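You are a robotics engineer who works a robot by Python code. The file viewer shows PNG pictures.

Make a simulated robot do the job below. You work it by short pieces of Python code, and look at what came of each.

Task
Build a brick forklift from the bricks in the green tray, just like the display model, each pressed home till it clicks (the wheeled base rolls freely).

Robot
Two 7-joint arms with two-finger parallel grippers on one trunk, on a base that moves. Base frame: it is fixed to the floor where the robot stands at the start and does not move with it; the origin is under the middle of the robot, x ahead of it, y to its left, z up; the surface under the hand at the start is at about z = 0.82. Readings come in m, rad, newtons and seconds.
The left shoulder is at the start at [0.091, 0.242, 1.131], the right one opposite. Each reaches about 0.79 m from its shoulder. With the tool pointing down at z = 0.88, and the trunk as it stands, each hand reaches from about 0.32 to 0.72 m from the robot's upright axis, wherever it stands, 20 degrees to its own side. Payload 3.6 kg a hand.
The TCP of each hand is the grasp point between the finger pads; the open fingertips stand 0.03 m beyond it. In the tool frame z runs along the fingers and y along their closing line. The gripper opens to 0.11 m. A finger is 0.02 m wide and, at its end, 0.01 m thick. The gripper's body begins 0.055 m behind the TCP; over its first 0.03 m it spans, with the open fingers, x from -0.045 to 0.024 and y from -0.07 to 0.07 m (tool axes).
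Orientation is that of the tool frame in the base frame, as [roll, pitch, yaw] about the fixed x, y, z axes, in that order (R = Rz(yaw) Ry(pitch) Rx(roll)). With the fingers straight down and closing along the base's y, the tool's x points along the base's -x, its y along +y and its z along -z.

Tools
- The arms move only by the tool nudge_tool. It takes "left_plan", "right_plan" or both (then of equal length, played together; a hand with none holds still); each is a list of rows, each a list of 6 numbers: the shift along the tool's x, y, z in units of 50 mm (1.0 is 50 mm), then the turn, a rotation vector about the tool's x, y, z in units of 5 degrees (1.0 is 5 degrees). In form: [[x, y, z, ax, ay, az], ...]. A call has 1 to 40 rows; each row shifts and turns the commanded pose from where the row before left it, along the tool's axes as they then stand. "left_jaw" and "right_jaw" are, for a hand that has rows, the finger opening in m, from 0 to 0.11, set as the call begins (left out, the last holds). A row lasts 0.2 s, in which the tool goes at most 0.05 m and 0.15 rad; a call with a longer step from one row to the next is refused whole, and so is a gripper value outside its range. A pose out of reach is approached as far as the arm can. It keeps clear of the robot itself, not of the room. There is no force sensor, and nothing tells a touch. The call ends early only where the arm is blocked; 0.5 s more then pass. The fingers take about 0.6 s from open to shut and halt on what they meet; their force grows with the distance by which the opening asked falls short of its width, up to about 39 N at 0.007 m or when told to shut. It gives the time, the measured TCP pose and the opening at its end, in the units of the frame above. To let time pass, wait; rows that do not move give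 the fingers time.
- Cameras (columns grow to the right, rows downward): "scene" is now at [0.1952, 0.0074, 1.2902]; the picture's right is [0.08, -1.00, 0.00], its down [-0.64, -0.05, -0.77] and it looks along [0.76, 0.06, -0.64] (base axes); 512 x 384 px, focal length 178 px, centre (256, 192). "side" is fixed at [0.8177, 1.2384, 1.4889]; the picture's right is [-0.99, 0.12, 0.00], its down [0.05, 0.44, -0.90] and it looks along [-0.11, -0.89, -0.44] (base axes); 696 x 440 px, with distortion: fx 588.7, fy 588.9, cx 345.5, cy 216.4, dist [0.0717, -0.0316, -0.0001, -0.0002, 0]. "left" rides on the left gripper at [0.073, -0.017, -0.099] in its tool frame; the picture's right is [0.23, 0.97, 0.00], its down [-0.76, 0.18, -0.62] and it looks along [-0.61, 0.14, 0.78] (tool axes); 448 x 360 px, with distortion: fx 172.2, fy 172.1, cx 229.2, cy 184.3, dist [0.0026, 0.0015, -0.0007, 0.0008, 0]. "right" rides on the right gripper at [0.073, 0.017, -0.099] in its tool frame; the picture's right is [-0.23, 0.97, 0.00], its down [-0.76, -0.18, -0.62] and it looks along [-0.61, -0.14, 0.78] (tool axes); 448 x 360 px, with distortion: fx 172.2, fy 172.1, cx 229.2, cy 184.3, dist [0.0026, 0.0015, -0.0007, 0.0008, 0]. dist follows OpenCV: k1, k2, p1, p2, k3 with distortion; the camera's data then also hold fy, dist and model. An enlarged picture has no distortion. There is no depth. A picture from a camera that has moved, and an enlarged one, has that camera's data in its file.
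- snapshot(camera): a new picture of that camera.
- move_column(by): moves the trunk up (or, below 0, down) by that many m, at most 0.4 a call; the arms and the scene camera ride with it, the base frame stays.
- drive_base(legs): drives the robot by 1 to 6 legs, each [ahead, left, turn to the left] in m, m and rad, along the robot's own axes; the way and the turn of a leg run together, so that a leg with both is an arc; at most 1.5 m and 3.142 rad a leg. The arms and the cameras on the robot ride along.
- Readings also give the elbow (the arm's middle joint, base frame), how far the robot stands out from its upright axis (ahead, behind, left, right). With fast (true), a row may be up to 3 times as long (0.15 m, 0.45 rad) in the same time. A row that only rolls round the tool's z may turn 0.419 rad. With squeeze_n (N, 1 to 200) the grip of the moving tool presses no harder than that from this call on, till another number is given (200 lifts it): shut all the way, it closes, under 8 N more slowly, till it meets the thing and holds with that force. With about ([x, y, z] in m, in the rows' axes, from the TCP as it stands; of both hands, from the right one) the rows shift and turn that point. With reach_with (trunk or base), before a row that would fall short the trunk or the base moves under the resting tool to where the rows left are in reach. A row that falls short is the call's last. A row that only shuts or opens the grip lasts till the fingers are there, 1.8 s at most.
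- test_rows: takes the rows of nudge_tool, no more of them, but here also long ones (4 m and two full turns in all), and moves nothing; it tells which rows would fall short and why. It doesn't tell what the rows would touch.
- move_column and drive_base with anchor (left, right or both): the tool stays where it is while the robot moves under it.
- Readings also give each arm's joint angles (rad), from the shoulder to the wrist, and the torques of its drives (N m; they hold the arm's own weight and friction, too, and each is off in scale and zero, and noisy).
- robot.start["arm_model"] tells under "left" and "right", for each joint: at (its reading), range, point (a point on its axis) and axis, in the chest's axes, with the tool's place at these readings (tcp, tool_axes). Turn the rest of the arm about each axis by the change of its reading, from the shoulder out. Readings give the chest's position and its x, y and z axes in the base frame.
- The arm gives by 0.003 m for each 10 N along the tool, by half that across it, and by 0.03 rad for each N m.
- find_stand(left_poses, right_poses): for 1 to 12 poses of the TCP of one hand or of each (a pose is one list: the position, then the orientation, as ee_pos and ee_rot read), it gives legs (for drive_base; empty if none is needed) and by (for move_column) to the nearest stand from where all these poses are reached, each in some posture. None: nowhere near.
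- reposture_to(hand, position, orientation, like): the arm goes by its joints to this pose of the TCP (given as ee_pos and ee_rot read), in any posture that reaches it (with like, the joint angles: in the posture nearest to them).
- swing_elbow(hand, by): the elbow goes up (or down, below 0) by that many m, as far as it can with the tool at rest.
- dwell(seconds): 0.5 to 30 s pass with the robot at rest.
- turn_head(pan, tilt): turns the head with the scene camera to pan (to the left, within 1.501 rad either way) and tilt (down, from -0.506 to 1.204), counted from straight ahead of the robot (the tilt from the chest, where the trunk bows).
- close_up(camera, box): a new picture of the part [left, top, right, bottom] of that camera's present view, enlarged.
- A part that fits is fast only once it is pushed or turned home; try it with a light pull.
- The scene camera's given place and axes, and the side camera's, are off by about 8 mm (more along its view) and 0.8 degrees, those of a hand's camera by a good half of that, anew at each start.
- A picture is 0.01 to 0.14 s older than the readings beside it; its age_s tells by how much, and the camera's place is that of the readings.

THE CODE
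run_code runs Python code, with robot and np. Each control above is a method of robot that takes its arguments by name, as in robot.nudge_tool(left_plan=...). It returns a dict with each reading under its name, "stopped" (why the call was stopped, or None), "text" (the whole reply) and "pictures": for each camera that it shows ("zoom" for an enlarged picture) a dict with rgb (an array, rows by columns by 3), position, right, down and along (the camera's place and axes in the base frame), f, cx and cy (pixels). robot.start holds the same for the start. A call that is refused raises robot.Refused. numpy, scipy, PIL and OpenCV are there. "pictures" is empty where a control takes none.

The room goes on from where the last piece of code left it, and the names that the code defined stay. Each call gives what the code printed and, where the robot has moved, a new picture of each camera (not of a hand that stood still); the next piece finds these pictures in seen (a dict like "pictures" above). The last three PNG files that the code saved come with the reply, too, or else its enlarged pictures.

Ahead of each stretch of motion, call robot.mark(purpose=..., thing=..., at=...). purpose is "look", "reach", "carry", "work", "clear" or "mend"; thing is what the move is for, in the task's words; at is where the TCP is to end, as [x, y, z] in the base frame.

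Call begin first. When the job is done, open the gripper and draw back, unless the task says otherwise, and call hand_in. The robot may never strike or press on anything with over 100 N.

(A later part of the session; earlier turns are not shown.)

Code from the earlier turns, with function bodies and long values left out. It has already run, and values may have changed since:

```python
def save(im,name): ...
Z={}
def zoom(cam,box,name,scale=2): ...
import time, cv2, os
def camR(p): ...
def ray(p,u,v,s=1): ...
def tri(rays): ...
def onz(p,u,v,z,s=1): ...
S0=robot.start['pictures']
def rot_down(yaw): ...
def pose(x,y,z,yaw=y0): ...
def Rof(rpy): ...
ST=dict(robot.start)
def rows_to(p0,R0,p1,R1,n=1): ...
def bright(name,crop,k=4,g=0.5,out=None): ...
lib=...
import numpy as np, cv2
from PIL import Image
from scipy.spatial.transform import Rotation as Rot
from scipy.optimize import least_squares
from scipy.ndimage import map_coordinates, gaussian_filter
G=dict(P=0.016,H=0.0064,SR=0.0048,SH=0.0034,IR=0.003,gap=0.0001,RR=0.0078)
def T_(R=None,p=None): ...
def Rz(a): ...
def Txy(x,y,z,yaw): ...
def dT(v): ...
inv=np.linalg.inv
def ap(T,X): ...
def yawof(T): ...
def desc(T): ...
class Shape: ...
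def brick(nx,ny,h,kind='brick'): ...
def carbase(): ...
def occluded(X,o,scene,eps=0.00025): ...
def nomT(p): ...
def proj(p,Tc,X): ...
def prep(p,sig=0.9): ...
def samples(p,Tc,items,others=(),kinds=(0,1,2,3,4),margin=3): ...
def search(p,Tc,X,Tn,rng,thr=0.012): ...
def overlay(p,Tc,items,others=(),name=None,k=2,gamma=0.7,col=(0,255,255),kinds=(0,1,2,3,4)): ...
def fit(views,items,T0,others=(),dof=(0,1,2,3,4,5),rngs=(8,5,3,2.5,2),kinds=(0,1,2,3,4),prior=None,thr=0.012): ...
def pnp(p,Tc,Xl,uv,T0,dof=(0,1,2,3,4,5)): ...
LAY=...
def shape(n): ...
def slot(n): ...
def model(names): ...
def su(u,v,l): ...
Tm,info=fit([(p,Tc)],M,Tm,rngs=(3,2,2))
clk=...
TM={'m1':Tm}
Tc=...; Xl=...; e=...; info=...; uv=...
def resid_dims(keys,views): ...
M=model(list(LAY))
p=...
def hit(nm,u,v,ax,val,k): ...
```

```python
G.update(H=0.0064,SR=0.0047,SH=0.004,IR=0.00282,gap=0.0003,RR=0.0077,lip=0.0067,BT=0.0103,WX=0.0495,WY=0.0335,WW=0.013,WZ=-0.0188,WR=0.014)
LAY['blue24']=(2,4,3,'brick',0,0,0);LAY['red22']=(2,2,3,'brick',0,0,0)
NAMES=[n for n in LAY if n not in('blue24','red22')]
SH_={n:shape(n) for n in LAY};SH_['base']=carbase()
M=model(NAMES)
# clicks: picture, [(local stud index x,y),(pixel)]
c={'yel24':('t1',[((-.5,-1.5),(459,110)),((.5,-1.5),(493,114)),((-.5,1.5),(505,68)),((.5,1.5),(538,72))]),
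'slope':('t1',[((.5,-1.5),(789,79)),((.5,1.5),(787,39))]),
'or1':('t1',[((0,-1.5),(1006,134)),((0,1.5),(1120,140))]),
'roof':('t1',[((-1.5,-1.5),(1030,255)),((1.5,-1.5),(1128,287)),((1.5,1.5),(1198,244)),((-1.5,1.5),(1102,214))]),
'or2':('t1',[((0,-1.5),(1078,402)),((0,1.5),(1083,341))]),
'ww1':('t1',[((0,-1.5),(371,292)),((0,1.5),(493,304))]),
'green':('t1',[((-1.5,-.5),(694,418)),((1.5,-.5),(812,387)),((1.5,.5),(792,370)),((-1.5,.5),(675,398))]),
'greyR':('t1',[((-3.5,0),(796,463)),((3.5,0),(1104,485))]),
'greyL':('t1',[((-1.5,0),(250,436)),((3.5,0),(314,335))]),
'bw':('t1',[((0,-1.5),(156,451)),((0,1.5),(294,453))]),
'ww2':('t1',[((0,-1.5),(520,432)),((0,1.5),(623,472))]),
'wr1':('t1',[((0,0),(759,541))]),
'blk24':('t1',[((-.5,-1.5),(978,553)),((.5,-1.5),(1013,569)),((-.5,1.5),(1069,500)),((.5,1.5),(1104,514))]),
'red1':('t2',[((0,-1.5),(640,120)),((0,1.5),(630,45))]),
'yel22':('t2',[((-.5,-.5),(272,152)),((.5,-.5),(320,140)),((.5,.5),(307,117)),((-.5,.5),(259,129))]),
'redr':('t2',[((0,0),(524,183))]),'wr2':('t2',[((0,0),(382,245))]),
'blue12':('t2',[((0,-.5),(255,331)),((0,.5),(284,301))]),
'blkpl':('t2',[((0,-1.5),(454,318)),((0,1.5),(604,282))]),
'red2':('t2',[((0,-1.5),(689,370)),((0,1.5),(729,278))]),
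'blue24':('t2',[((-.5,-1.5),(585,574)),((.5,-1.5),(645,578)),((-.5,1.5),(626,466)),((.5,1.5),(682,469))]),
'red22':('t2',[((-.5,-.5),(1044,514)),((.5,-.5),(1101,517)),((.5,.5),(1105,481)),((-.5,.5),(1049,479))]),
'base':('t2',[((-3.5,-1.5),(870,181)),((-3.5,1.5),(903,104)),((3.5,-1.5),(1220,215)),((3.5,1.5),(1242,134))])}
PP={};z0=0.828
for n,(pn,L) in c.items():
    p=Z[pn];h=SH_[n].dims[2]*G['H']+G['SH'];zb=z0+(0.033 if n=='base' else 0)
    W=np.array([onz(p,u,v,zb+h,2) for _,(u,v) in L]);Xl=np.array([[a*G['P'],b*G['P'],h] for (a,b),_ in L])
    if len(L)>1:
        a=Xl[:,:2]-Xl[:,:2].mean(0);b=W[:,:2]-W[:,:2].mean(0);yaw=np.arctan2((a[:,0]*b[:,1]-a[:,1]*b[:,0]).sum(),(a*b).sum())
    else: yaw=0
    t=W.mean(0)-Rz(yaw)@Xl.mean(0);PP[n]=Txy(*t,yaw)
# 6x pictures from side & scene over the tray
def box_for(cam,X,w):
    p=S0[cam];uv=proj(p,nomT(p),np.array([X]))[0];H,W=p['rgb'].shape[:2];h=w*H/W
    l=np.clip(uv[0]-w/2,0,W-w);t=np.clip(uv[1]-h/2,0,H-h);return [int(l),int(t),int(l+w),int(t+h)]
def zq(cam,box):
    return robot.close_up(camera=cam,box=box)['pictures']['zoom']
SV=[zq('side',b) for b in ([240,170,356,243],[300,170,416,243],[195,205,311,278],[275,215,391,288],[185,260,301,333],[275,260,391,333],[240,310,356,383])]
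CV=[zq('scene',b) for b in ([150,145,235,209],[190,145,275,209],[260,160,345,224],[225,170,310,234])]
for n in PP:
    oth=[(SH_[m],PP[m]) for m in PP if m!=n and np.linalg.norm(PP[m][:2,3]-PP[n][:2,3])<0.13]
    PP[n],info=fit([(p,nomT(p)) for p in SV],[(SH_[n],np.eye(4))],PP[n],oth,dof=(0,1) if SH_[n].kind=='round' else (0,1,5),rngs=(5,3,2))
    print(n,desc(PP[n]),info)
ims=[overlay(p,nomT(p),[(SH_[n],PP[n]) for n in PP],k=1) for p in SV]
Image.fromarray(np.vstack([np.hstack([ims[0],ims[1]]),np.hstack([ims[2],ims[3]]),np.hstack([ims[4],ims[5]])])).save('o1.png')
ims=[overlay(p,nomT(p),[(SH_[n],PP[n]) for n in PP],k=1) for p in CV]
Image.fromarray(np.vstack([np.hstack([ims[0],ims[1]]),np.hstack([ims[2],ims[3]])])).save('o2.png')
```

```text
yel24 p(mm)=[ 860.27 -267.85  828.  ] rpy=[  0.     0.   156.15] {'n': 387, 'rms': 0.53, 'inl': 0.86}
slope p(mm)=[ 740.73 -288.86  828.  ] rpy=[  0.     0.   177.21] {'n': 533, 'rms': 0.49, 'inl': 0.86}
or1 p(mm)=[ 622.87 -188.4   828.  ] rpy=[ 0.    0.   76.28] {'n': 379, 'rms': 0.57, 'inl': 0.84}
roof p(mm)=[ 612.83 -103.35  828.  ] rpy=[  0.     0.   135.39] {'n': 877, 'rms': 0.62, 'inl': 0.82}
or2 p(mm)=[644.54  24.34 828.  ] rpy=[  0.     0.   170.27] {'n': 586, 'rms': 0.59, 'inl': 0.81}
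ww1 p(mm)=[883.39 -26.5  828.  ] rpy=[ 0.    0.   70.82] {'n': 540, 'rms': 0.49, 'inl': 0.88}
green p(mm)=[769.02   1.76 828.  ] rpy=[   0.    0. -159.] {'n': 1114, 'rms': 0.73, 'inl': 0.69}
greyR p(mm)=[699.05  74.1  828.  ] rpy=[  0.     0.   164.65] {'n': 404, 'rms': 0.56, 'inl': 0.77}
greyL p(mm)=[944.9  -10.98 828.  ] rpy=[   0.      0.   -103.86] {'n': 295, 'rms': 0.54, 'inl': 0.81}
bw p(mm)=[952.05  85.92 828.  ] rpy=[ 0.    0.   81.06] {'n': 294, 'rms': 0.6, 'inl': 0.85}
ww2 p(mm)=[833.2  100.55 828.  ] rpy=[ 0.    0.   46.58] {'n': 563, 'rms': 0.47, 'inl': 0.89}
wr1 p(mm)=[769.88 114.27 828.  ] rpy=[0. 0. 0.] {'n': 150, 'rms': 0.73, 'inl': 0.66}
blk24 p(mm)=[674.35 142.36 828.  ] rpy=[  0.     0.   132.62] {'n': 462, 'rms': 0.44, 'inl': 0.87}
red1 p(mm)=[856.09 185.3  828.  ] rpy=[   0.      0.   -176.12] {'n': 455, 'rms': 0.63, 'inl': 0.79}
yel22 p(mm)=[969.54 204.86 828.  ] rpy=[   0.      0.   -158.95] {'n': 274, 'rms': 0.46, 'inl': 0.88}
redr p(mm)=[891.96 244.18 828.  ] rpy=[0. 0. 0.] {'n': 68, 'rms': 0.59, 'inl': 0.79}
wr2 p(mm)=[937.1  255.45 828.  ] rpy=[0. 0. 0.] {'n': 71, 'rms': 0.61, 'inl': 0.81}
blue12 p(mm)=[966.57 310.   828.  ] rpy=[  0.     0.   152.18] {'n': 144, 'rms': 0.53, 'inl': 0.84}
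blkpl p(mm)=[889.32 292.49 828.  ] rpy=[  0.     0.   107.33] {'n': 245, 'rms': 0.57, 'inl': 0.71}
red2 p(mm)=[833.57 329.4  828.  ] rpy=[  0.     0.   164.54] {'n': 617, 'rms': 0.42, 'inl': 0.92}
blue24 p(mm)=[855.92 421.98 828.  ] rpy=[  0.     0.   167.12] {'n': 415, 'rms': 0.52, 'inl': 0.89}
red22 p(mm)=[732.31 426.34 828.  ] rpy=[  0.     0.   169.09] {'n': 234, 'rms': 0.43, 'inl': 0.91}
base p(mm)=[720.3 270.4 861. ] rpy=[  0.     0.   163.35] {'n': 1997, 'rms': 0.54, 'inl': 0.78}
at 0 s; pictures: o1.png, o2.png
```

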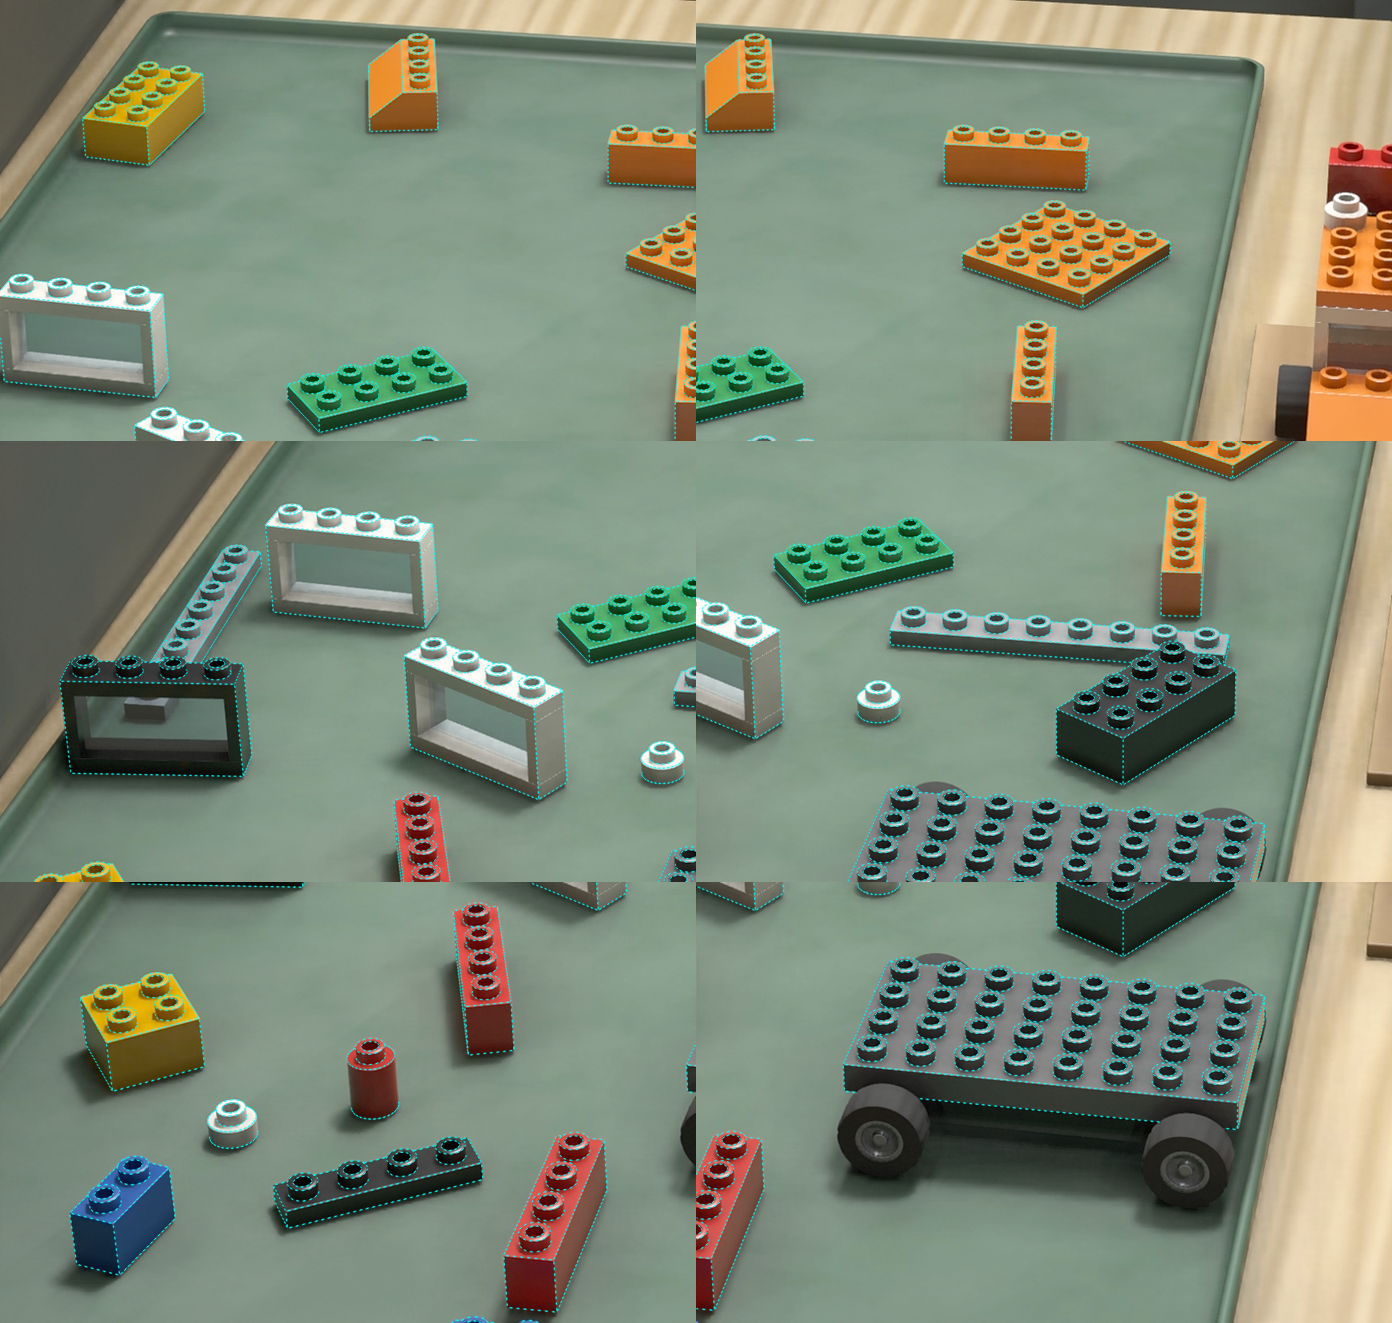

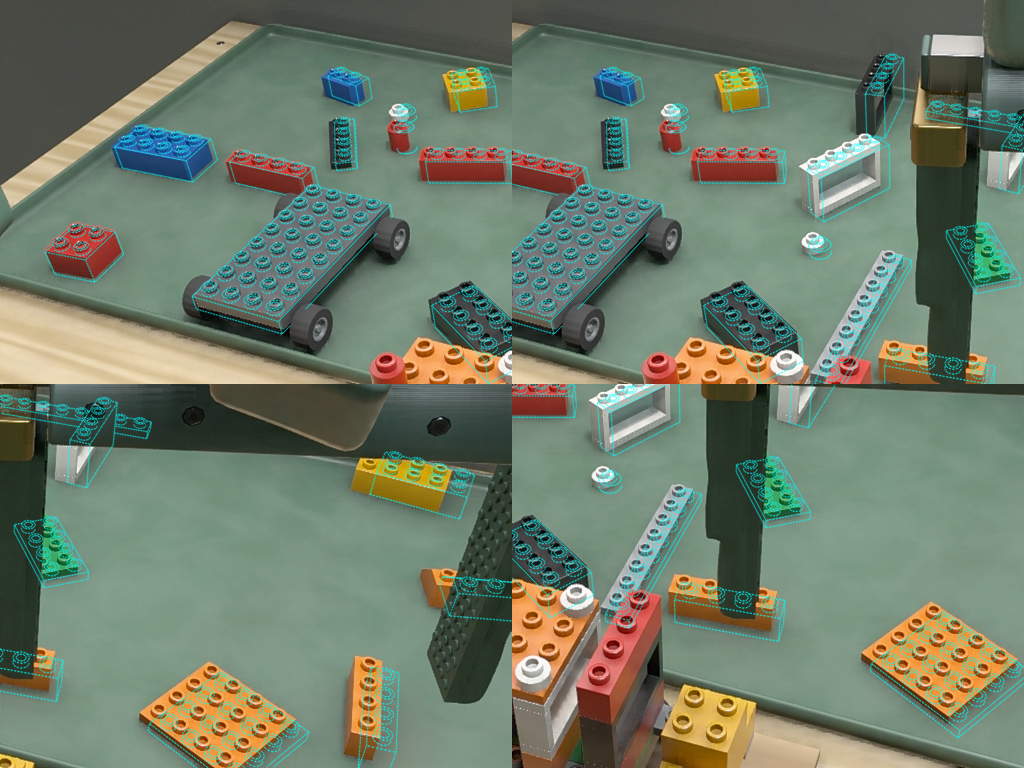

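```python
lib2 = r'''
def Rof(rpy): return Rot.from_euler('xyz',rpy).as_matrix()
def toolT(st,h): return T_(Rof(st[h+'_ee_rot']),st[h+'_ee_pos'])
def logT(D): return np.r_[D[:3,3],Rot.from_matrix(D[:3,:3]).as_rotvec()]
def gripper(gap,m=0.0015):
    s=Shape()
    for sg in (1,-1):
        for (z0,z1,t,w) in ((0.0,0.03+m,0.011,0.0105),(-0.06,0.003,0.02,0.012)):
            y=sorted([sg*(gap/2-0.0003),sg*(gap/2+t+m)]);s.addbox([-w-m,y[0],z0],[w+m,y[1],z1],False)
    s.addbox([-0.045,-0.078,-0.085],[0.016,0.078,-0.054],False)
    s.addbox([-0.045,-0.07,-0.25],[0.035,0.07,-0.085],False)
    return s.done()
def hands(st): return [(gripper(st[h+'_finger_gap']),toolT(st,h)) for h in ('left','right')]
def coarse(p,Tc,items,T,others=(),R=25,kinds=(0,1,2,4)):
    X,Tn,K,I=samples(p,Tc,[(s,T@t) for s,t in items],others,kinds)
    if len(X)<15: return T,0,0
    fl=prep(p)
    if 'gx' not in p:
        f2=np.stack([gaussian_filter(fl[...,c],0.8) for c in range(3)],-1);p['gy'],p['gx']=np.gradient(f2,axis=(0,1))
    if len(X)>500: k=np.random.RandomState(0).choice(len(X),500,False);X,Tn=X[k],Tn[k]
    uv=proj(p,Tc,X);t=proj(p,Tc,X+Tn*1e-4)-uv;t/=np.linalg.norm(t,axis=1)[:,None]+1e-12
    gx=np.pad(p['gx'],((R,R),(R,R),(0,0)));gy=np.pad(p['gy'],((R,R),(R,R),(0,0)));S=np.zeros((2*R+1,2*R+1))
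    for (u,v),(tx,ty) in zip(np.floor(uv).astype(int),t):
        a=gx[v:v+2*R+1,u:u+2*R+1];b=gy[v:v+2*R+1,u:u+2*R+1]
        gn=np.linalg.norm(-ty*a+tx*b,axis=2);gt=np.linalg.norm(tx*a+ty*b,axis=2)
        S+=np.maximum(gn-gt,0)/(gn+gt+0.02)
    S/=len(X);j,i=np.unravel_index(S.argmax(),S.shape);du,dv=i-R,j-R
    c=X.mean(0);z=ap(inv(Tc),c[None])[0,2];T=T.copy();T[:3,3]+=Tc[:3,:3]@np.array([du,dv,0])*z/p['f']
    return T,(int(du),int(dv)),float(S.max())
def linmeas(p,Tc,items,T,others=(),kinds=(0,1,2,3,4)):
    """compact measurement of the group's pose in the camera: residual = A@log(inv(Trel)@Tnew)+b"""
    X,Tn,K,I=samples(p,Tc,[(s,T@t) for s,t in items],others,kinds)
    if len(X)<25: return None
    q,n,ok,b=search(p,Tc,X,Tn,2.5);N=len(X);X,q,n,b=X[ok],q[ok],n[ok],b[ok];Xl=ap(inv(T),X)
    if len(X)<15: return None
    f=lambda v:((proj(p,Tc,ap(T@dT(v),Xl))-q)*n).sum(1)
    r=f(np.zeros(6));J=np.stack([(f(np.eye(6)[i]*1e-6)-r)/1e-6 for i in range(6)],1)
    w=np.minimum(1,np.sqrt(b/0.04))/np.sqrt(1+(r/0.7)**2)/2.5
    Q,A=np.linalg.qr(J*w[:,None]);return dict(Trel=inv(Tc)@T,A=A,b=Q.T@(r*w),inl=float((np.abs(r)<0.8).sum()/N),n=N)
'''
open('lib2.py','w').write(lib2); exec(lib2)
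CAL={k:np.zeros(6) for k in ('side','scene','left','right')}
ZT=0.828; BZ=0.033
PP['model']=Txy(0.528,0.12,0.862,np.radians(-104.3))
ITEMS={n:[(SH_[n],np.eye(4))] for n in SH_};ITEMS['model']=M
def world_others(n,st=None,rad=0.2,present=None):
    o=[(s,PP[m]@t) for m in (present or PP) if m!=n and np.linalg.norm(PP[m][:2,3]-PP[n][:2,3])<rad for s,t in ITEMS[m]]
    return o+(hands(st) if st else [])
def camT(p): return nomT(p)@dT(CAL[p['cam']])
def zq(cam,box):
    p=robot.close_up(camera=cam,box=[int(b) for b in box])['pictures']['zoom'];p['cam']=cam;return p
for p in SV:p['cam']='side'
for p in CV:p['cam']='scene'
for nm,cam in dict(m1='scene',m4='right',m5='right',ms='side',m2='left').items(): Z[nm]['cam']=cam
RV=[zq('right',b) for b in ([165,165,255,237],[240,172,330,244],[345,160,445,240])]
LV=[zq('left',b) for b in ([0,110,100,190],[135,155,225,227],[185,160,275,232])]
OBS=[]   # (cam, nominal camera T, shot id, thing, measurement)
def observe(p,st,shot,names,R=25,minn=50,verbose=True,present=None):
    Tc=camT(p);out=[];drawn=[]
    for n in names:
        oth=world_others(n,st,present=present)
        uv=proj(p,Tc,PP[n][:3,3][None])[0];h,w=p['rgb'].shape[:2]
        if n!='model' and not(-20<uv[0]<w+20 and -20<uv[1]<h+40): continue
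        X,_,_,_=samples(p,Tc,[(s,PP[n]@t) for s,t in ITEMS[n]],oth)
        if len(X)<minn: continue
        T,sh,sc=coarse(p,Tc,ITEMS[n],PP[n],oth,R) if R else (PP[n],0,0)
        T,info=fit([(p,Tc)],ITEMS[n],T,oth,rngs=(4,2.5,2),prior=[0.003]*3+[0.004,0.004,0.01])
        m=linmeas(p,Tc,ITEMS[n],T,oth)
        if m is None: continue
        if verbose: print(p['cam'],n,sh,round(sc,2),info,np.round((T[:3,3]-PP[n][:3,3])*1000,1))
        if m['inl']>0.5: out.append((p['cam'],nomT(p),shot,n,m));drawn+=[(s,T@t) for s,t in ITEMS[n]]
    p['drawn']=drawn;p['drawnT']=Tc
    return out
loose=[n for n in PP if n!='model']
for p in SV: OBS+=observe(p,ST,'side',loose,R=0,verbose=False)
for p in CV: OBS+=observe(p,ST,'scene0',loose,R=22)
for p in RV: OBS+=observe(p,ST,'r0',loose,R=30)
for p in LV: OBS+=observe(p,ST,'l0',loose,R=30)
for nm,shot in dict(m1='scene0',m4='r0',m5='r0',ms='side',m2='l0').items():
    p=Z[nm];OBS.append((p['cam'],nomT(p),shot,'model',linmeas(p,nomT(p),M,TM[nm],hands(ST))))
ims=[overlay(p,p['drawnT'],p['drawn'],k=1) if p['drawn'] else p['rgb'] for p in RV+LV]
Image.fromarray(np.vstack([np.hstack(ims[:3]),np.hstack(ims[3:])])).save('o1.png')
```

```text
scene blk24 (-4, -6) 0.49 {'n': 301, 'rms': 0.55, 'inl': 0.82} [11.6  5.3 -5.6]
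scene red1 (-7, -1) 0.54 {'n': 243, 'rms': 0.56, 'inl': 0.86} [10.7  8.2 -5.5]
scene yel22 (-9, 1) 0.41 {'n': 224, 'rms': 0.64, 'inl': 0.79} [ 3.1  8.5 -2.5]
scene redr (-7, 0) 0.45 {'n': 73, 'rms': 0.73, 'inl': 0.64} [ 0.4  5.4 -0.5]
scene wr2 (-7, 0) 0.47 {'n': 66, 'rms': 0.74, 'inl': 0.78} [-0.5  6.1 -0. ]
scene blue12 (-7, 1) 0.46 {'n': 147, 'rms': 0.57, 'inl': 0.89} [11.4 10.8 -7.9]
scene blkpl (-6, 0) 0.48 {'n': 232, 'rms': 0.55, 'inl': 0.79} [10.2  8.8 -6.7]
scene red2 (-4, -1) 0.49 {'n': 234, 'rms': 0.55, 'inl': 0.84} [14.  10.3 -9.3]
scene blue24 (-4, 0) 0.43 {'n': 384, 'rms': 0.55, 'inl': 0.87} [ 9.3  9.1 -6.5]
scene red22 (-1, -2) 0.52 {'n': 229, 'rms': 0.53, 'inl': 0.88} [11.9  9.5 -8.2]
scene base (0, -2) 0.39 {'n': 1181, 'rms': 0.72, 'inl': 0.83} [ 7.3  3.2 -4.1]
scene or2 (-7, -9) 0.53 {'n': 108, 'rms': 0.36, 'inl': 0.87} [10.4  4.8 -3.3]
scene green (-10, -6) 0.53 {'n': 45, 'rms': 0.6, 'inl': 0.87} [1.9 7.3 2.7]
scene greyR (-7, -6) 0.52 {'n': 407, 'rms': 0.62, 'inl': 0.84} [5.5 4.9 0. ]
scene bw (-10, -2) 0.36 {'n': 252, 'rms': 0.74, 'inl': 0.66} [10.9 10.3 -6.7]
scene ww2 (-9, -3) 0.53 {'n': 261, 'rms': 0.53, 'inl': 0.86} [ 5.1  7.5 -1.3]
scene wr1 (-7, -4) 0.57 {'n': 72, 'rms': 0.52, 'inl': 0.9} [1.6 5.1 1.9]
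scene blk24 (-4, -6) 0.51 {'n': 339, 'rms': 0.59, 'inl': 0.81} [11.8  5.4 -5.8]
scene red1 (-7, -1) 0.53 {'n': 243, 'rms': 0.57, 'inl': 0.86} [10.4  8.1 -5.4]
scene yel22 (-9, 1) 0.41 {'n': 224, 'rms': 0.64, 'inl': 0.8} [ 2.9  8.4 -2.3]
scene redr (-7, 0) 0.45 {'n': 73, 'rms': 0.76, 'inl': 0.63} [ 0.4  5.4 -0.5]
scene wr2 (-7, 0) 0.47 {'n': 66, 'rms': 0.76, 'inl': 0.78} [-0.5  6.1  0. ]
scene blue12 (-7, 1) 0.46 {'n': 147, 'rms': 0.57, 'inl': 0.89} [11.7 10.9 -8.1]
scene blkpl (-6, 0) 0.48 {'n': 231, 'rms': 0.57, 'inl': 0.78} [ 9.6  8.6 -6.2]
scene red2 (-4, -1) 0.48 {'n': 186, 'rms': 0.57, 'inl': 0.82} [13.   9.7 -8.6]
scene base (0, -2) 0.4 {'n': 1020, 'rms': 0.71, 'inl': 0.83} [ 8.   3.6 -4.6]
scene yel24 (-22, -5) 0.49 {'n': 182, 'rms': 0.34, 'inl': 0.95} [13.8 10.3 -4.5]
scene slope (-21, -9) 0.54 {'n': 119, 'rms': 0.62, 'inl': 0.77} [ 2.9 13.3  4.4]
scene or1 (-16, -13) 0.55 {'n': 255, 'rms': 0.36, 'inl': 0.93} [12.8  5.5 -3.5]
scene roof (-11, -12) 0.49 {'n': 633, 'rms': 0.41, 'inl': 0.92} [12.   4.7 -3.5]
scene green (-11, -6) 0.52 {'n': 46, 'rms': 0.66, 'inl': 0.83} [1.9 7.3 2.7]
scene roof (-11, -12) 0.5 {'n': 662, 'rms': 0.39, 'inl': 0.91} [12.3  4.7 -3.7]
scene or2 (-7, -9) 0.54 {'n': 126, 'rms': 0.31, 'inl': 0.88} [10.5  4.7 -3.2]
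scene green (-10, -6) 0.53 {'n': 46, 'rms': 0.64, 'inl': 0.85} [1.9 7.3 2.6]
scene greyR (-7, -6) 0.52 {'n': 409, 'rms': 0.62, 'inl': 0.84} [4.9 4.8 0.6]
scene ww2 (-9, -3) 0.57 {'n': 171, 'rms': 0.47, 'inl': 0.87} [ 5.   7.5 -1.3]
scene wr1 (-7, -4) 0.56 {'n': 72, 'rms': 0.52, 'inl': 0.9} [1.7 5.  1.9]
scene blk24 (-4, -6) 0.48 {'n': 266, 'rms': 0.56, 'inl': 0.81} [ 8.9  4.9 -3.3]
scene red1 (-7, -1) 0.56 {'n': 94, 'rms': 0.56, 'inl': 0.89} [ 21.3  10.8 -13.5]
right slope (16, 20) 0.58 {'n': 292, 'rms': 0.48, 'inl': 0.89} [12.4  7.7  8.6]
right or1 (14, 24) 0.59 {'n': 257, 'rms': 0.29, 'inl': 0.93} [11.6  5.4  8.8]
right roof (12, 25) 0.57 {'n': 674, 'rms': 0.37, 'inl': 0.91} [12.4  4.   7.5]
right or2 (11, 25) 0.61 {'n': 255, 'rms': 0.33, 'inl': 0.91} [11.6  3.6  8.2]
right green (12, 21) 0.53 {'n': 250, 'rms': 0.56, 'inl': 0.91} [11.5  5.3  8.5]
right greyR (12, 22) 0.59 {'n': 461, 'rms': 0.47, 'inl': 0.91} [ 9.3  3.5 10.1]
right wr1 (12, 21) 0.63 {'n': 69, 'rms': 0.52, 'inl': 0.88} [11.8  5.   7.8]
right red22 (12, 21) 0.55 {'n': 204, 'rms': 0.45, 'inl': 0.93} [10.3  4.   8.3]
right base (7, 22) 0.66 {'n': 26, 'rms': 0.3, 'inl': 0.96} [9.9 1.6 7.2]
left slope (7, 6) 0.61 {'n': 204, 'rms': 0.71, 'inl': 0.74} [-1.1  9.1  5.4]
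left or1 (1, 6) 0.58 {'n': 251, 'rms': 0.52, 'inl': 0.85} [ 4.7 -3.  -0.9]
left roof (-3, 4) 0.54 {'n': 666, 'rms': 0.51, 'inl': 0.86} [ 4.3 -3.8 -1.7]
left wr1 (-3, -3) 0.55 {'n': 70, 'rms': 0.77, 'inl': 0.77} [-1.2 -2.1 -0.9]
left blk24 (-6, -3) 0.56 {'n': 372, 'rms': 0.51, 'inl': 0.83} [ 5.2 -5.6 -7. ]
left base (1, -24) 0.33 {'n': 928, 'rms': 0.58, 'inl': 0.67} [-14.1  -1.7  -6. ]
left red22 (-9, -8) 0.5 {'n': 228, 'rms': 0.63, 'inl': 0.82} [  5.3  -3.  -11.6]
left base (-10, -7) 0.35 {'n': 927, 'rms': 0.47, 'inl': 0.67} [ 0.6 -6.1 -5.4]
at 0 s; pictures: o1.png
```

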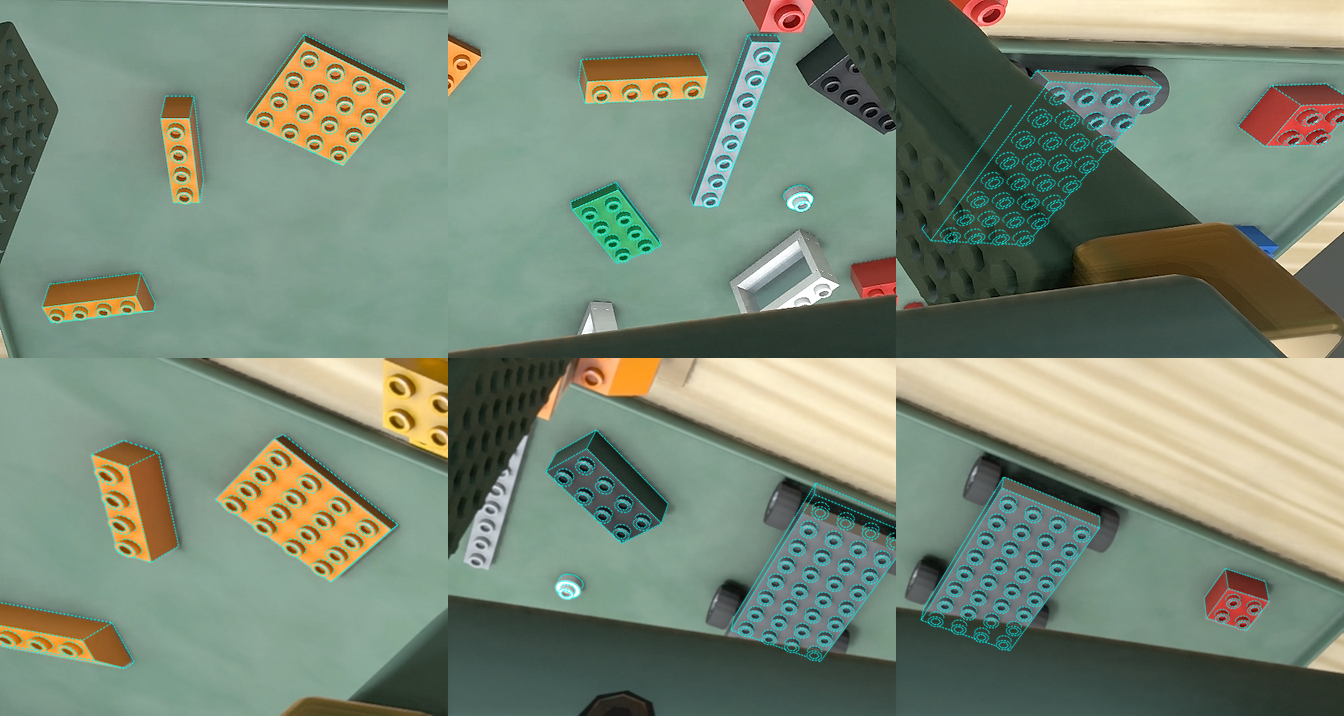

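```python
i=[k for k,o in enumerate(OBS) if o[0]=='left' and o[3]=='base'][0];OBS.pop(i)
import scipy.sparse as sp
SHOT={};POSE={}   # POSE: thing key -> T (keys may be 'base#3' for later states)
def bundle(obs,verbose=True,shot_sig=(0.0003,0.002)):
    global ZT,BZ
    things=sorted({o[3] for o in obs});shots=sorted({o[2] for o in obs if o[0]!='side'});cams=list(CAL)
    idx={};k=0
    for c_ in cams: idx[c_]=k;k+=6
    for s in shots: idx['s'+s]=k;k+=6
    for t in things: idx['t'+t]=k;k+=4
    iz=k;k+=2
    x0=np.zeros(k);x0[iz]=ZT;x0[iz+1]=BZ
    for c_ in cams: x0[idx[c_]:idx[c_]+6]=CAL[c_]
    for s in shots: x0[idx['s'+s]:idx['s'+s]+6]=SHOT.get(s,np.zeros(6))
    for t in things:
        T=POSE.get(t,PP.get(t.split('#')[0]));x0[idx['t'+t]:idx['t'+t]+4]=[*T[:3,3],yawof(T)]
    def TT(x,t):
        a=x[idx['t'+t]:idx['t'+t]+4];b=t.split('#')[0]
        return Txy(a[0],a[1],a[2] if b=='model' else x[iz]+(x[iz+1] if b=='base' else 0),a[3])
    def shotT(x,cam,Tn,s):
        if cam=='side': return Tn
        v=x[idx['s'+s]:idx['s'+s]+6]
        if cam=='scene': return Tn@dT(v)
        C=CAMNOM[cam];return Tn@inv(C)@dT(v)@C
    def one(x,o):
        cam,Tn,s,t,m=o;Tc=shotT(x,cam,Tn,s)@dT(x[idx[cam]:idx[cam]+6]);d=logT(inv(m['Trel'])@inv(Tc)@TT(x,t))
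        if t.split('#')[0] in('wr1','wr2','redr'):
            D=inv(m['Trel'])@inv(Tc)@TT(x,t);d=logT(D@T_(Rz(-yawof(D))))
        return m['A']@d+m['b']
    sig=np.ones(k)*1e3
    for c_ in cams: sig[idx[c_]:idx[c_]+6]=([0.005,0.005,0.008,0.008,0.008,0.008] if c_ in('side','scene') else [0.003,0.003,0.005,0.005,0.005,0.005])
    for s in shots: sig[idx['s'+s]:idx['s'+s]+6]=[shot_sig[0]]*3+[shot_sig[1]]*3 if not s.startswith('scene') else [0.001]*3+[0.003]*3
    x=x0.copy()
    for it in range(6):
        Hm=np.diag(1/sig**2+1e-3);g=np.where(sig<1,x/sig**2,0);chi=[]
        for o in obs:
            cam,_,s,t,_=o;cols=list(range(idx[cam],idx[cam]+6))+list(range(idx['t'+t],idx['t'+t]+4))+[iz,iz+1]+([] if cam=='side' else list(range(idx['s'+s],idx['s'+s]+6)))
            r=one(x,o);J=np.zeros((6,len(cols)))
            for j,cidx in enumerate(cols):
                x[cidx]+=1e-7;J[:,j]=(one(x,o)-r)/1e-7;x[cidx]-=1e-7
            w=1/(1+(r@r)/(25 if it>1 else 1e4));Hm[np.ix_(cols,cols)]+=w*J.T@J;g[cols]+=w*J.T@r;chi.append(np.sqrt(r@r))
        x-=np.linalg.solve(Hm,g)
    sd=np.sqrt(np.diag(np.linalg.inv(Hm)))
    for c_ in cams: CAL[c_]=x[idx[c_]:idx[c_]+6].copy()
    for s in shots: SHOT[s]=x[idx['s'+s]:idx['s'+s]+6].copy()
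    for t in things: POSE[t]=TT(x,t)
    ZT,BZ=x[iz],x[iz+1]
    if verbose:
        for c_ in cams: print(c_,np.round(CAL[c_]*1000,1),'+-',np.round(sd[idx[c_]:idx[c_]+6]*1000,1))
        print('tray z %.4f +- %.4f, base top %.4f'%(ZT,sd[iz],BZ),'chi median %.1f'%np.median(chi),[(o[2],o[3],round(c_,1)) for o,c_ in zip(obs,chi) if c_>6])
def camnom(h):
    a=np.array([0.073,-0.017 if h=='left' else 0.017,-0.099]);return inv(toolT(ST,h))@nomT(S0[h])
CAMNOM={h:camnom(h) for h in('left','right')}
for h in CAMNOM: print(h,desc(CAMNOM[h]))
t=time.time();bundle(OBS);print(time.time()-t)
for n in POSE: PP[n]=POSE[n]
for n in PP: print(n,desc(PP[n]))
```

```text
left p(mm)=[ 73.05 -17.65 -99.1 ] rpy=[-38.56  -0.08  76.91]
right p(mm)=[ 72.39  16.8  -98.87] rpy=[-3.8640e+01  7.0000e-02  1.0311e+02]
side [-0.8 -0.   2.4 -0.7 -5.3 -7.2] +- [3.3 2.4 2.2 0.2 2.3 1.2]
scene [ 0.7  2.7 -4.4  5.3  3.7  0.2] +- [2.2 2.1 2.9 2.8 3.3 3.2]
left [ 2.2  5.8 -1.2 -4.1  4.   3.6] +- [1.9 1.9 2.7 1.9 2.3 2.5]
right [-3.  -3.8  3.7  5.  -1.1 -3.7] +- [1.9 1.9 2.8 1.9 2.3 2.5]
tray z 0.8282 +- 0.0024, base top 0.0320 chi median 1.0 []
3.178861141204834
yel24 p(mm)=[ 869.9  -261.43  828.23] rpy=[  0.     0.   156.69]
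slope p(mm)=[ 751.09 -284.2   828.23] rpy=[  0.     0.   177.69]
or1 p(mm)=[ 632.79 -186.57  828.23] rpy=[ 0.   0.  77.1]
roof p(mm)=[ 622.02 -102.2   828.23] rpy=[  0.   0. 136.]
or2 p(mm)=[652.7   25.39 828.23] rpy=[  0.    0.  170.8]
ww1 p(mm)=[891.18 -21.34 828.23] rpy=[ 0.    0.   71.35]
green p(mm)=[776.92   4.73 828.23] rpy=[   0.      0.   -158.35]
greyR p(mm)=[706.55  75.64 828.23] rpy=[  0.     0.   165.46]
greyL p(mm)=[952.05  -5.11 828.23] rpy=[   0.      0.   -103.36]
bw p(mm)=[958.57  91.22 828.23] rpy=[ 0.    0.   81.67]
ww2 p(mm)=[840.14 104.07 828.23] rpy=[ 0.    0.   46.92]
wr1 p(mm)=[776.89 116.63 828.23] rpy=[ 0.    0.   -0.15]
blk24 p(mm)=[681.44 143.18 828.23] rpy=[  0.     0.   133.15]
red1 p(mm)=[862.23 188.51 828.23] rpy=[   0.     0.  -175.7]
yel22 p(mm)=[974.96 209.6  828.23] rpy=[   0.     0.  -158.5]
redr p(mm)=[897.43 247.45 828.23] rpy=[ 0.    0.   -0.87]
wr2 p(mm)=[942.31 259.34 828.23] rpy=[0.   0.   0.07]
blue12 p(mm)=[971.16 313.95 828.23] rpy=[  0.     0.   152.66]
blkpl p(mm)=[894.46 295.37 828.23] rpy=[  0.     0.   108.03]
red2 p(mm)=[838.66 331.45 828.23] rpy=[  0.     0.   165.02]
blue24 p(mm)=[860.21 423.88 828.23] rpy=[  0.     0.   167.62]
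red22 p(mm)=[736.96 426.7  828.23] rpy=[  0.     0.   169.57]
base p(mm)=[726.17 269.82 860.28] rpy=[  0.     0.   164.08]
model p(mm)=[529.98 119.14 862.47] rpy=[   0.      0.   -104.26]
at 0 s; pictures: none, as the robot has not moved
```

```python
a=zq('right',[130,0,300,136]);Image.fromarray(a['rgb']).resize((896,716),Image.LANCZOS).save('a.png');Z['rbase']=a
b=zq('side',[440,280,696,440]);Image.fromarray(b['rgb']).resize((1392,882),Image.LANCZOS).save('b.png');Z['sbase']=b
c1=zq('side',[200,0,340,88]);c2=zq('scene',[340,50,460,140]);Z['sw1']=c1;Z['sw2']=c2
Image.fromarray(np.hstack([c1['rgb'],np.pad(c2['rgb'],((0,57),(0,0),(0,0)))])).save('c.png')
```

```text
at 0 s; pictures: a.png, b.png, c.png
```

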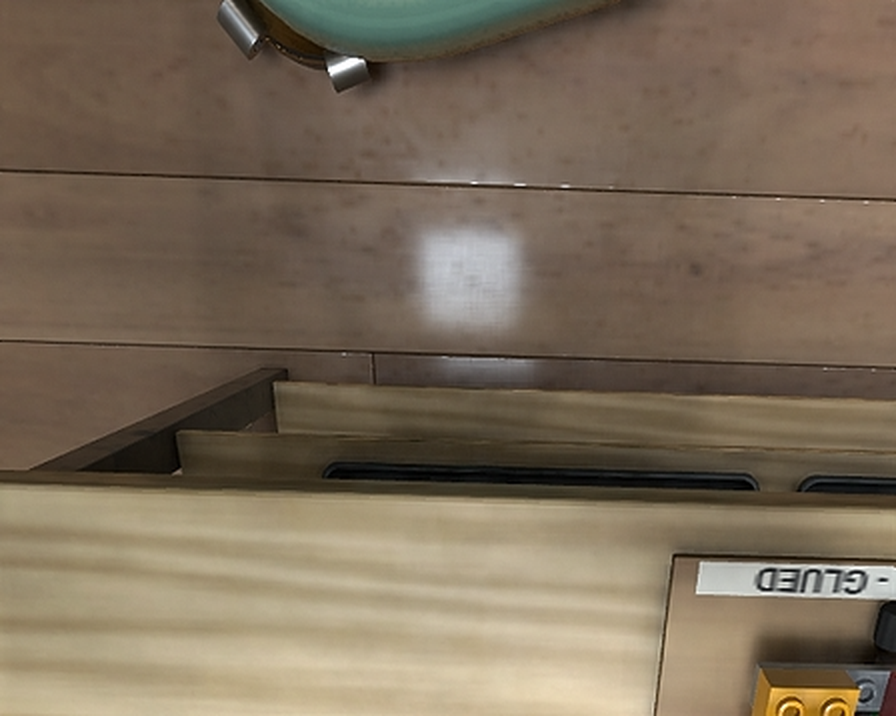

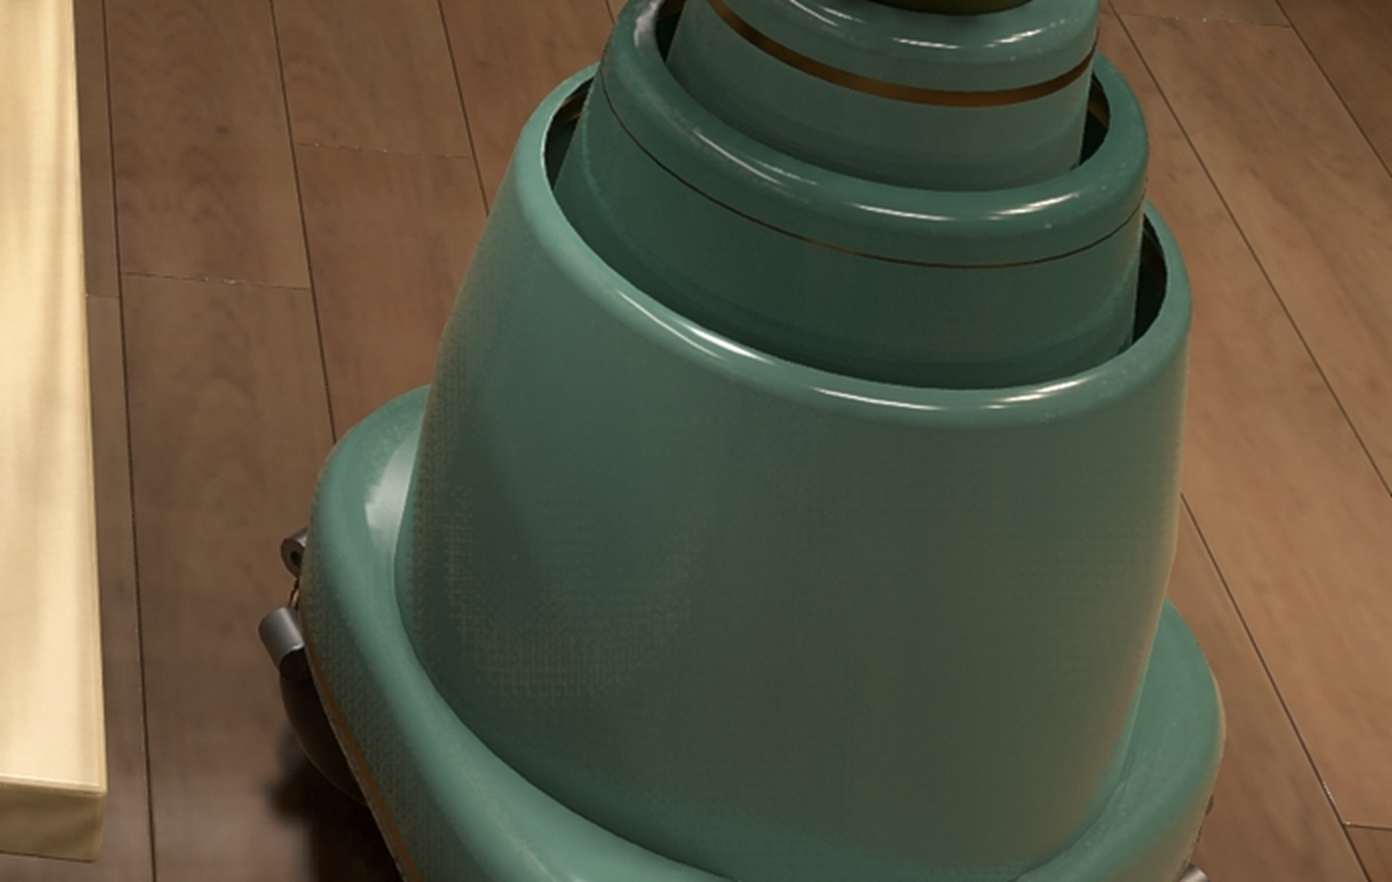

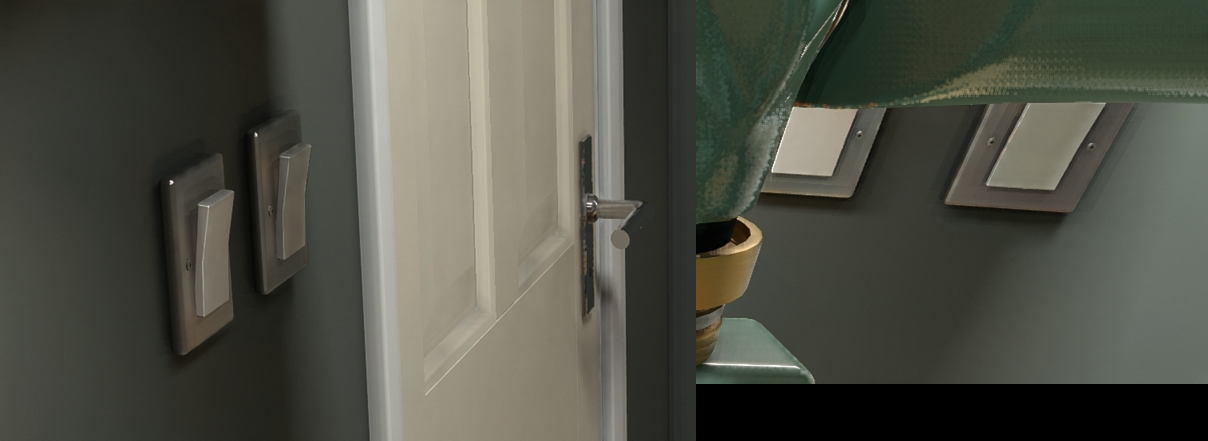

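```python
def cray(p,u,v,k=1):
    Tc=camT(p);d=Tc[:3,:3]@np.array([(u/k-p['cx'])/p['f'],(v/k-p['cy'])/p['f'],1]);return Tc[:3,3],d/np.linalg.norm(d)
def conz(p,u,v,z,k=1):
    o,d=cray(p,u,v,k);return o+d*(z-o[2])/d[2]
HD=np.radians(-14.2)
def nt(X): return np.round(np.r_[Rz(-HD)[:2,:2]@np.array(X[:2]),X[2:]],3)
def fromnt(n,t): return Rz(HD)[:2,:2]@np.array([n,t])
x,e=tri([cray(c1,267,293),cray(c2,946-696,205)]);print('switch',nt(x),e)
x,e=tri([cray(c1,308,263),cray(c2,1072-696,212)]);print('switch',nt(x),e)
x,e=tri([cray(c1,233,318),cray(c2,852-696,198)]);print('switch',nt(x),e)
x,e=tri([cray(a,348,72,2),cray(b,280,632,2)]);print('wheel',x,e,np.hypot(*x[:2]))
x,e=tri([cray(a,240,25,2),cray(b,293,552,2)]);print('wheel',x,e,np.hypot(*x[:2]))
print('leg',nt(conz(a,287,368,0,2)))
sc=dict(S0['scene']);sc['cam']='scene'
x,e=tri([cray(a,275,382,2),cray(sc,808,883,2.5)]);print('low shelf',nt(x),e)
print('table edge',nt(conz(a,10,482,0.825,2)),nt(conz(a,880,505,0.825,2)),nt(conz(b,105,792,0.825,2)))
for u,v in [(340,92),(460,55),(620,0)]: print(conz(a,u,v,0.1,2))
for u,v in [(301,600),(350,760),(412,880)]: print(conz(b,u,v,0.17,2))
for n in PP: print(n,nt(PP[n][:3,3]),round(np.degrees(yawof(PP[n])-HD),1))
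print('tray back',[nt(conz(SV[2],u,v,0.836)) for u,v in [(190,45),(50,275)]])
```

```text
switch [ 0.957 -0.191  1.154] [np.float64(0.0008626190599796647), np.float64(0.0008626190599797691)]
switch [ 0.955 -0.273  1.155] [np.float64(0.0005476043582097058), np.float64(0.0005476043582099065)]
switch [ 0.956 -0.124  1.155] [np.float64(0.0007328405579874184), np.float64(0.0007328405579871638)]
wheel [ 0.18632224 -0.1580678   0.1322199 ] [np.float64(0.0004488512564049498), np.float64(0.000448851256404859)] 0.2443387129882783
wheel [ 0.14232481 -0.24008973  0.11528698] [np.float64(0.006023888361725614), np.float64(0.006023888361725624)] 0.2791046903208609
leg [ 0.442 -0.217  0.   ]
low shelf [ 0.442 -0.205  0.133] [np.float64(0.0037364036125351807), np.float64(0.0037364036125351573)]
table edge [ 0.405 -0.144  0.825] [0.406 0.179 0.825] [0.41  0.731 0.825]
[ 0.19172542 -0.17264205  0.1       ]
[ 0.19305403 -0.06404214  0.1       ]
[0.19148936 0.07531453 0.1       ]
[ 0.18380073 -0.1430882   0.17      ]
[ 0.19877715 -0.02077369  0.17      ]
[0.19586941 0.06334461 0.17      ]
yel24 [ 0.907 -0.04   0.828] 170.9
slope [ 0.798 -0.091  0.828] 191.9
or1 [ 0.659 -0.026  0.828] 91.3
roof [0.628 0.054 0.828] 150.2
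or2 [0.627 0.185 0.828] 185.0
ww1 [0.869 0.198 0.828] 85.5
green [0.752 0.195 0.828] -144.1
greyR [0.666 0.247 0.828] 179.7
greyL [0.924 0.229 0.828] -89.2
bw [0.907 0.324 0.828] 95.9
ww2 [0.789 0.307 0.828] 61.1
wr1 [0.725 0.304 0.828] 14.0
blk24 [0.625 0.306 0.828] 147.4
red1 [0.79  0.394 0.828] -161.5
yel22 [0.894 0.442 0.828] -144.3
redr [0.809 0.46  0.828] 13.3
wr2 [0.85  0.483 0.828] 14.3
blue12 [0.864 0.543 0.828] 166.9
blkpl [0.795 0.506 0.828] 122.2
red2 [0.732 0.527 0.828] 179.2
blue24 [0.73  0.622 0.828] 181.8
red22 [0.61  0.594 0.828] 183.8
base [0.638 0.44  0.86 ] 178.3
model [0.485 0.246 0.862] -90.1
tray back [array([0.964, 0.113, 0.836]), array([0.954, 0.308, 0.836])]
at 0 s; pictures: none, as the robot has not moved
```

```python
g1=zq('side',[410,0,600,180]);Z['g1']=g1
def grid_tool(p,Tt,name,k=2,segs=()):
    a=cv2.resize(((p['rgb']/255.)**0.7*255).astype(np.uint8),None,fx=k,fy=k,interpolation=cv2.INTER_CUBIC);Tc=camT(p)
    for A,B,col in segs:
        uv=proj(p,Tc,ap(Tt,np.array([A,B],float)))*k-0.5
        cv2.line(a,tuple(np.round(uv[0]*16).astype(int)),tuple(np.round(uv[1]*16).astype(int)),col,1,cv2.LINE_AA,4)
    Image.fromarray(a).save(name);return a
def boxsegs(lo,hi,col=(255,255,0)):
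    S=[]
    for ax in range(3):
        i,j=[(1,2),(2,0),(0,1)][ax]
        for a in (lo,hi):
            for b in (lo,hi):
                p=list(lo);p[i]=a[i];p[j]=b[j];q=list(p);q[ax]=hi[ax];S.append((p,q,col))
    return S
segs=boxsegs([-0.045,-0.07,-0.085],[0.024,0.07,-0.055])+boxsegs([-0.01,0.055,0],[0.01,0.065,0.03],(255,0,0))+boxsegs([-0.01,-0.065,0],[0.01,-0.055,0.03],(255,0,0))
grid_tool(g1,toolT(ST,'left'),'a.png',2,segs)
g2=zq('right',[100,160,200,240]);g3=zq('right',[295,128,395,208])
A=grid_tool(g2,toolT(ST,'right'),'b.png',2,segs);B=grid_tool(g3,toolT(ST,'right'),'b.png',2,segs)
Image.fromarray(np.hstack([A,B])).save('b.png')
g4=zq('scene',[250,90,380,220]);grid_tool(g4,toolT(ST,'right'),'c.png',3,segs)
sd=dict(S0['side']);sd['cam']='side'
for u,v in [(547,100),(546,180),(549,235),(565,255),(570,268),(540,298),(520,345)]:
    o,d=cray(sd,u,v);X=o+d*(0.05-o[1])/d[1];print((u,v),X.round(3))
```

```text
(547, 100) [0.247 0.05  1.154]
(546, 180) [0.219 0.05  0.966]
(549, 235) [0.188 0.05  0.822]
(565, 255) [0.138 0.05  0.763]
(570, 268) [0.118 0.05  0.725]
(540, 298) [0.182 0.05  0.64 ]
(520, 345) [0.214 0.05  0.493]
at 0 s; pictures: a.png, b.png, c.png
```

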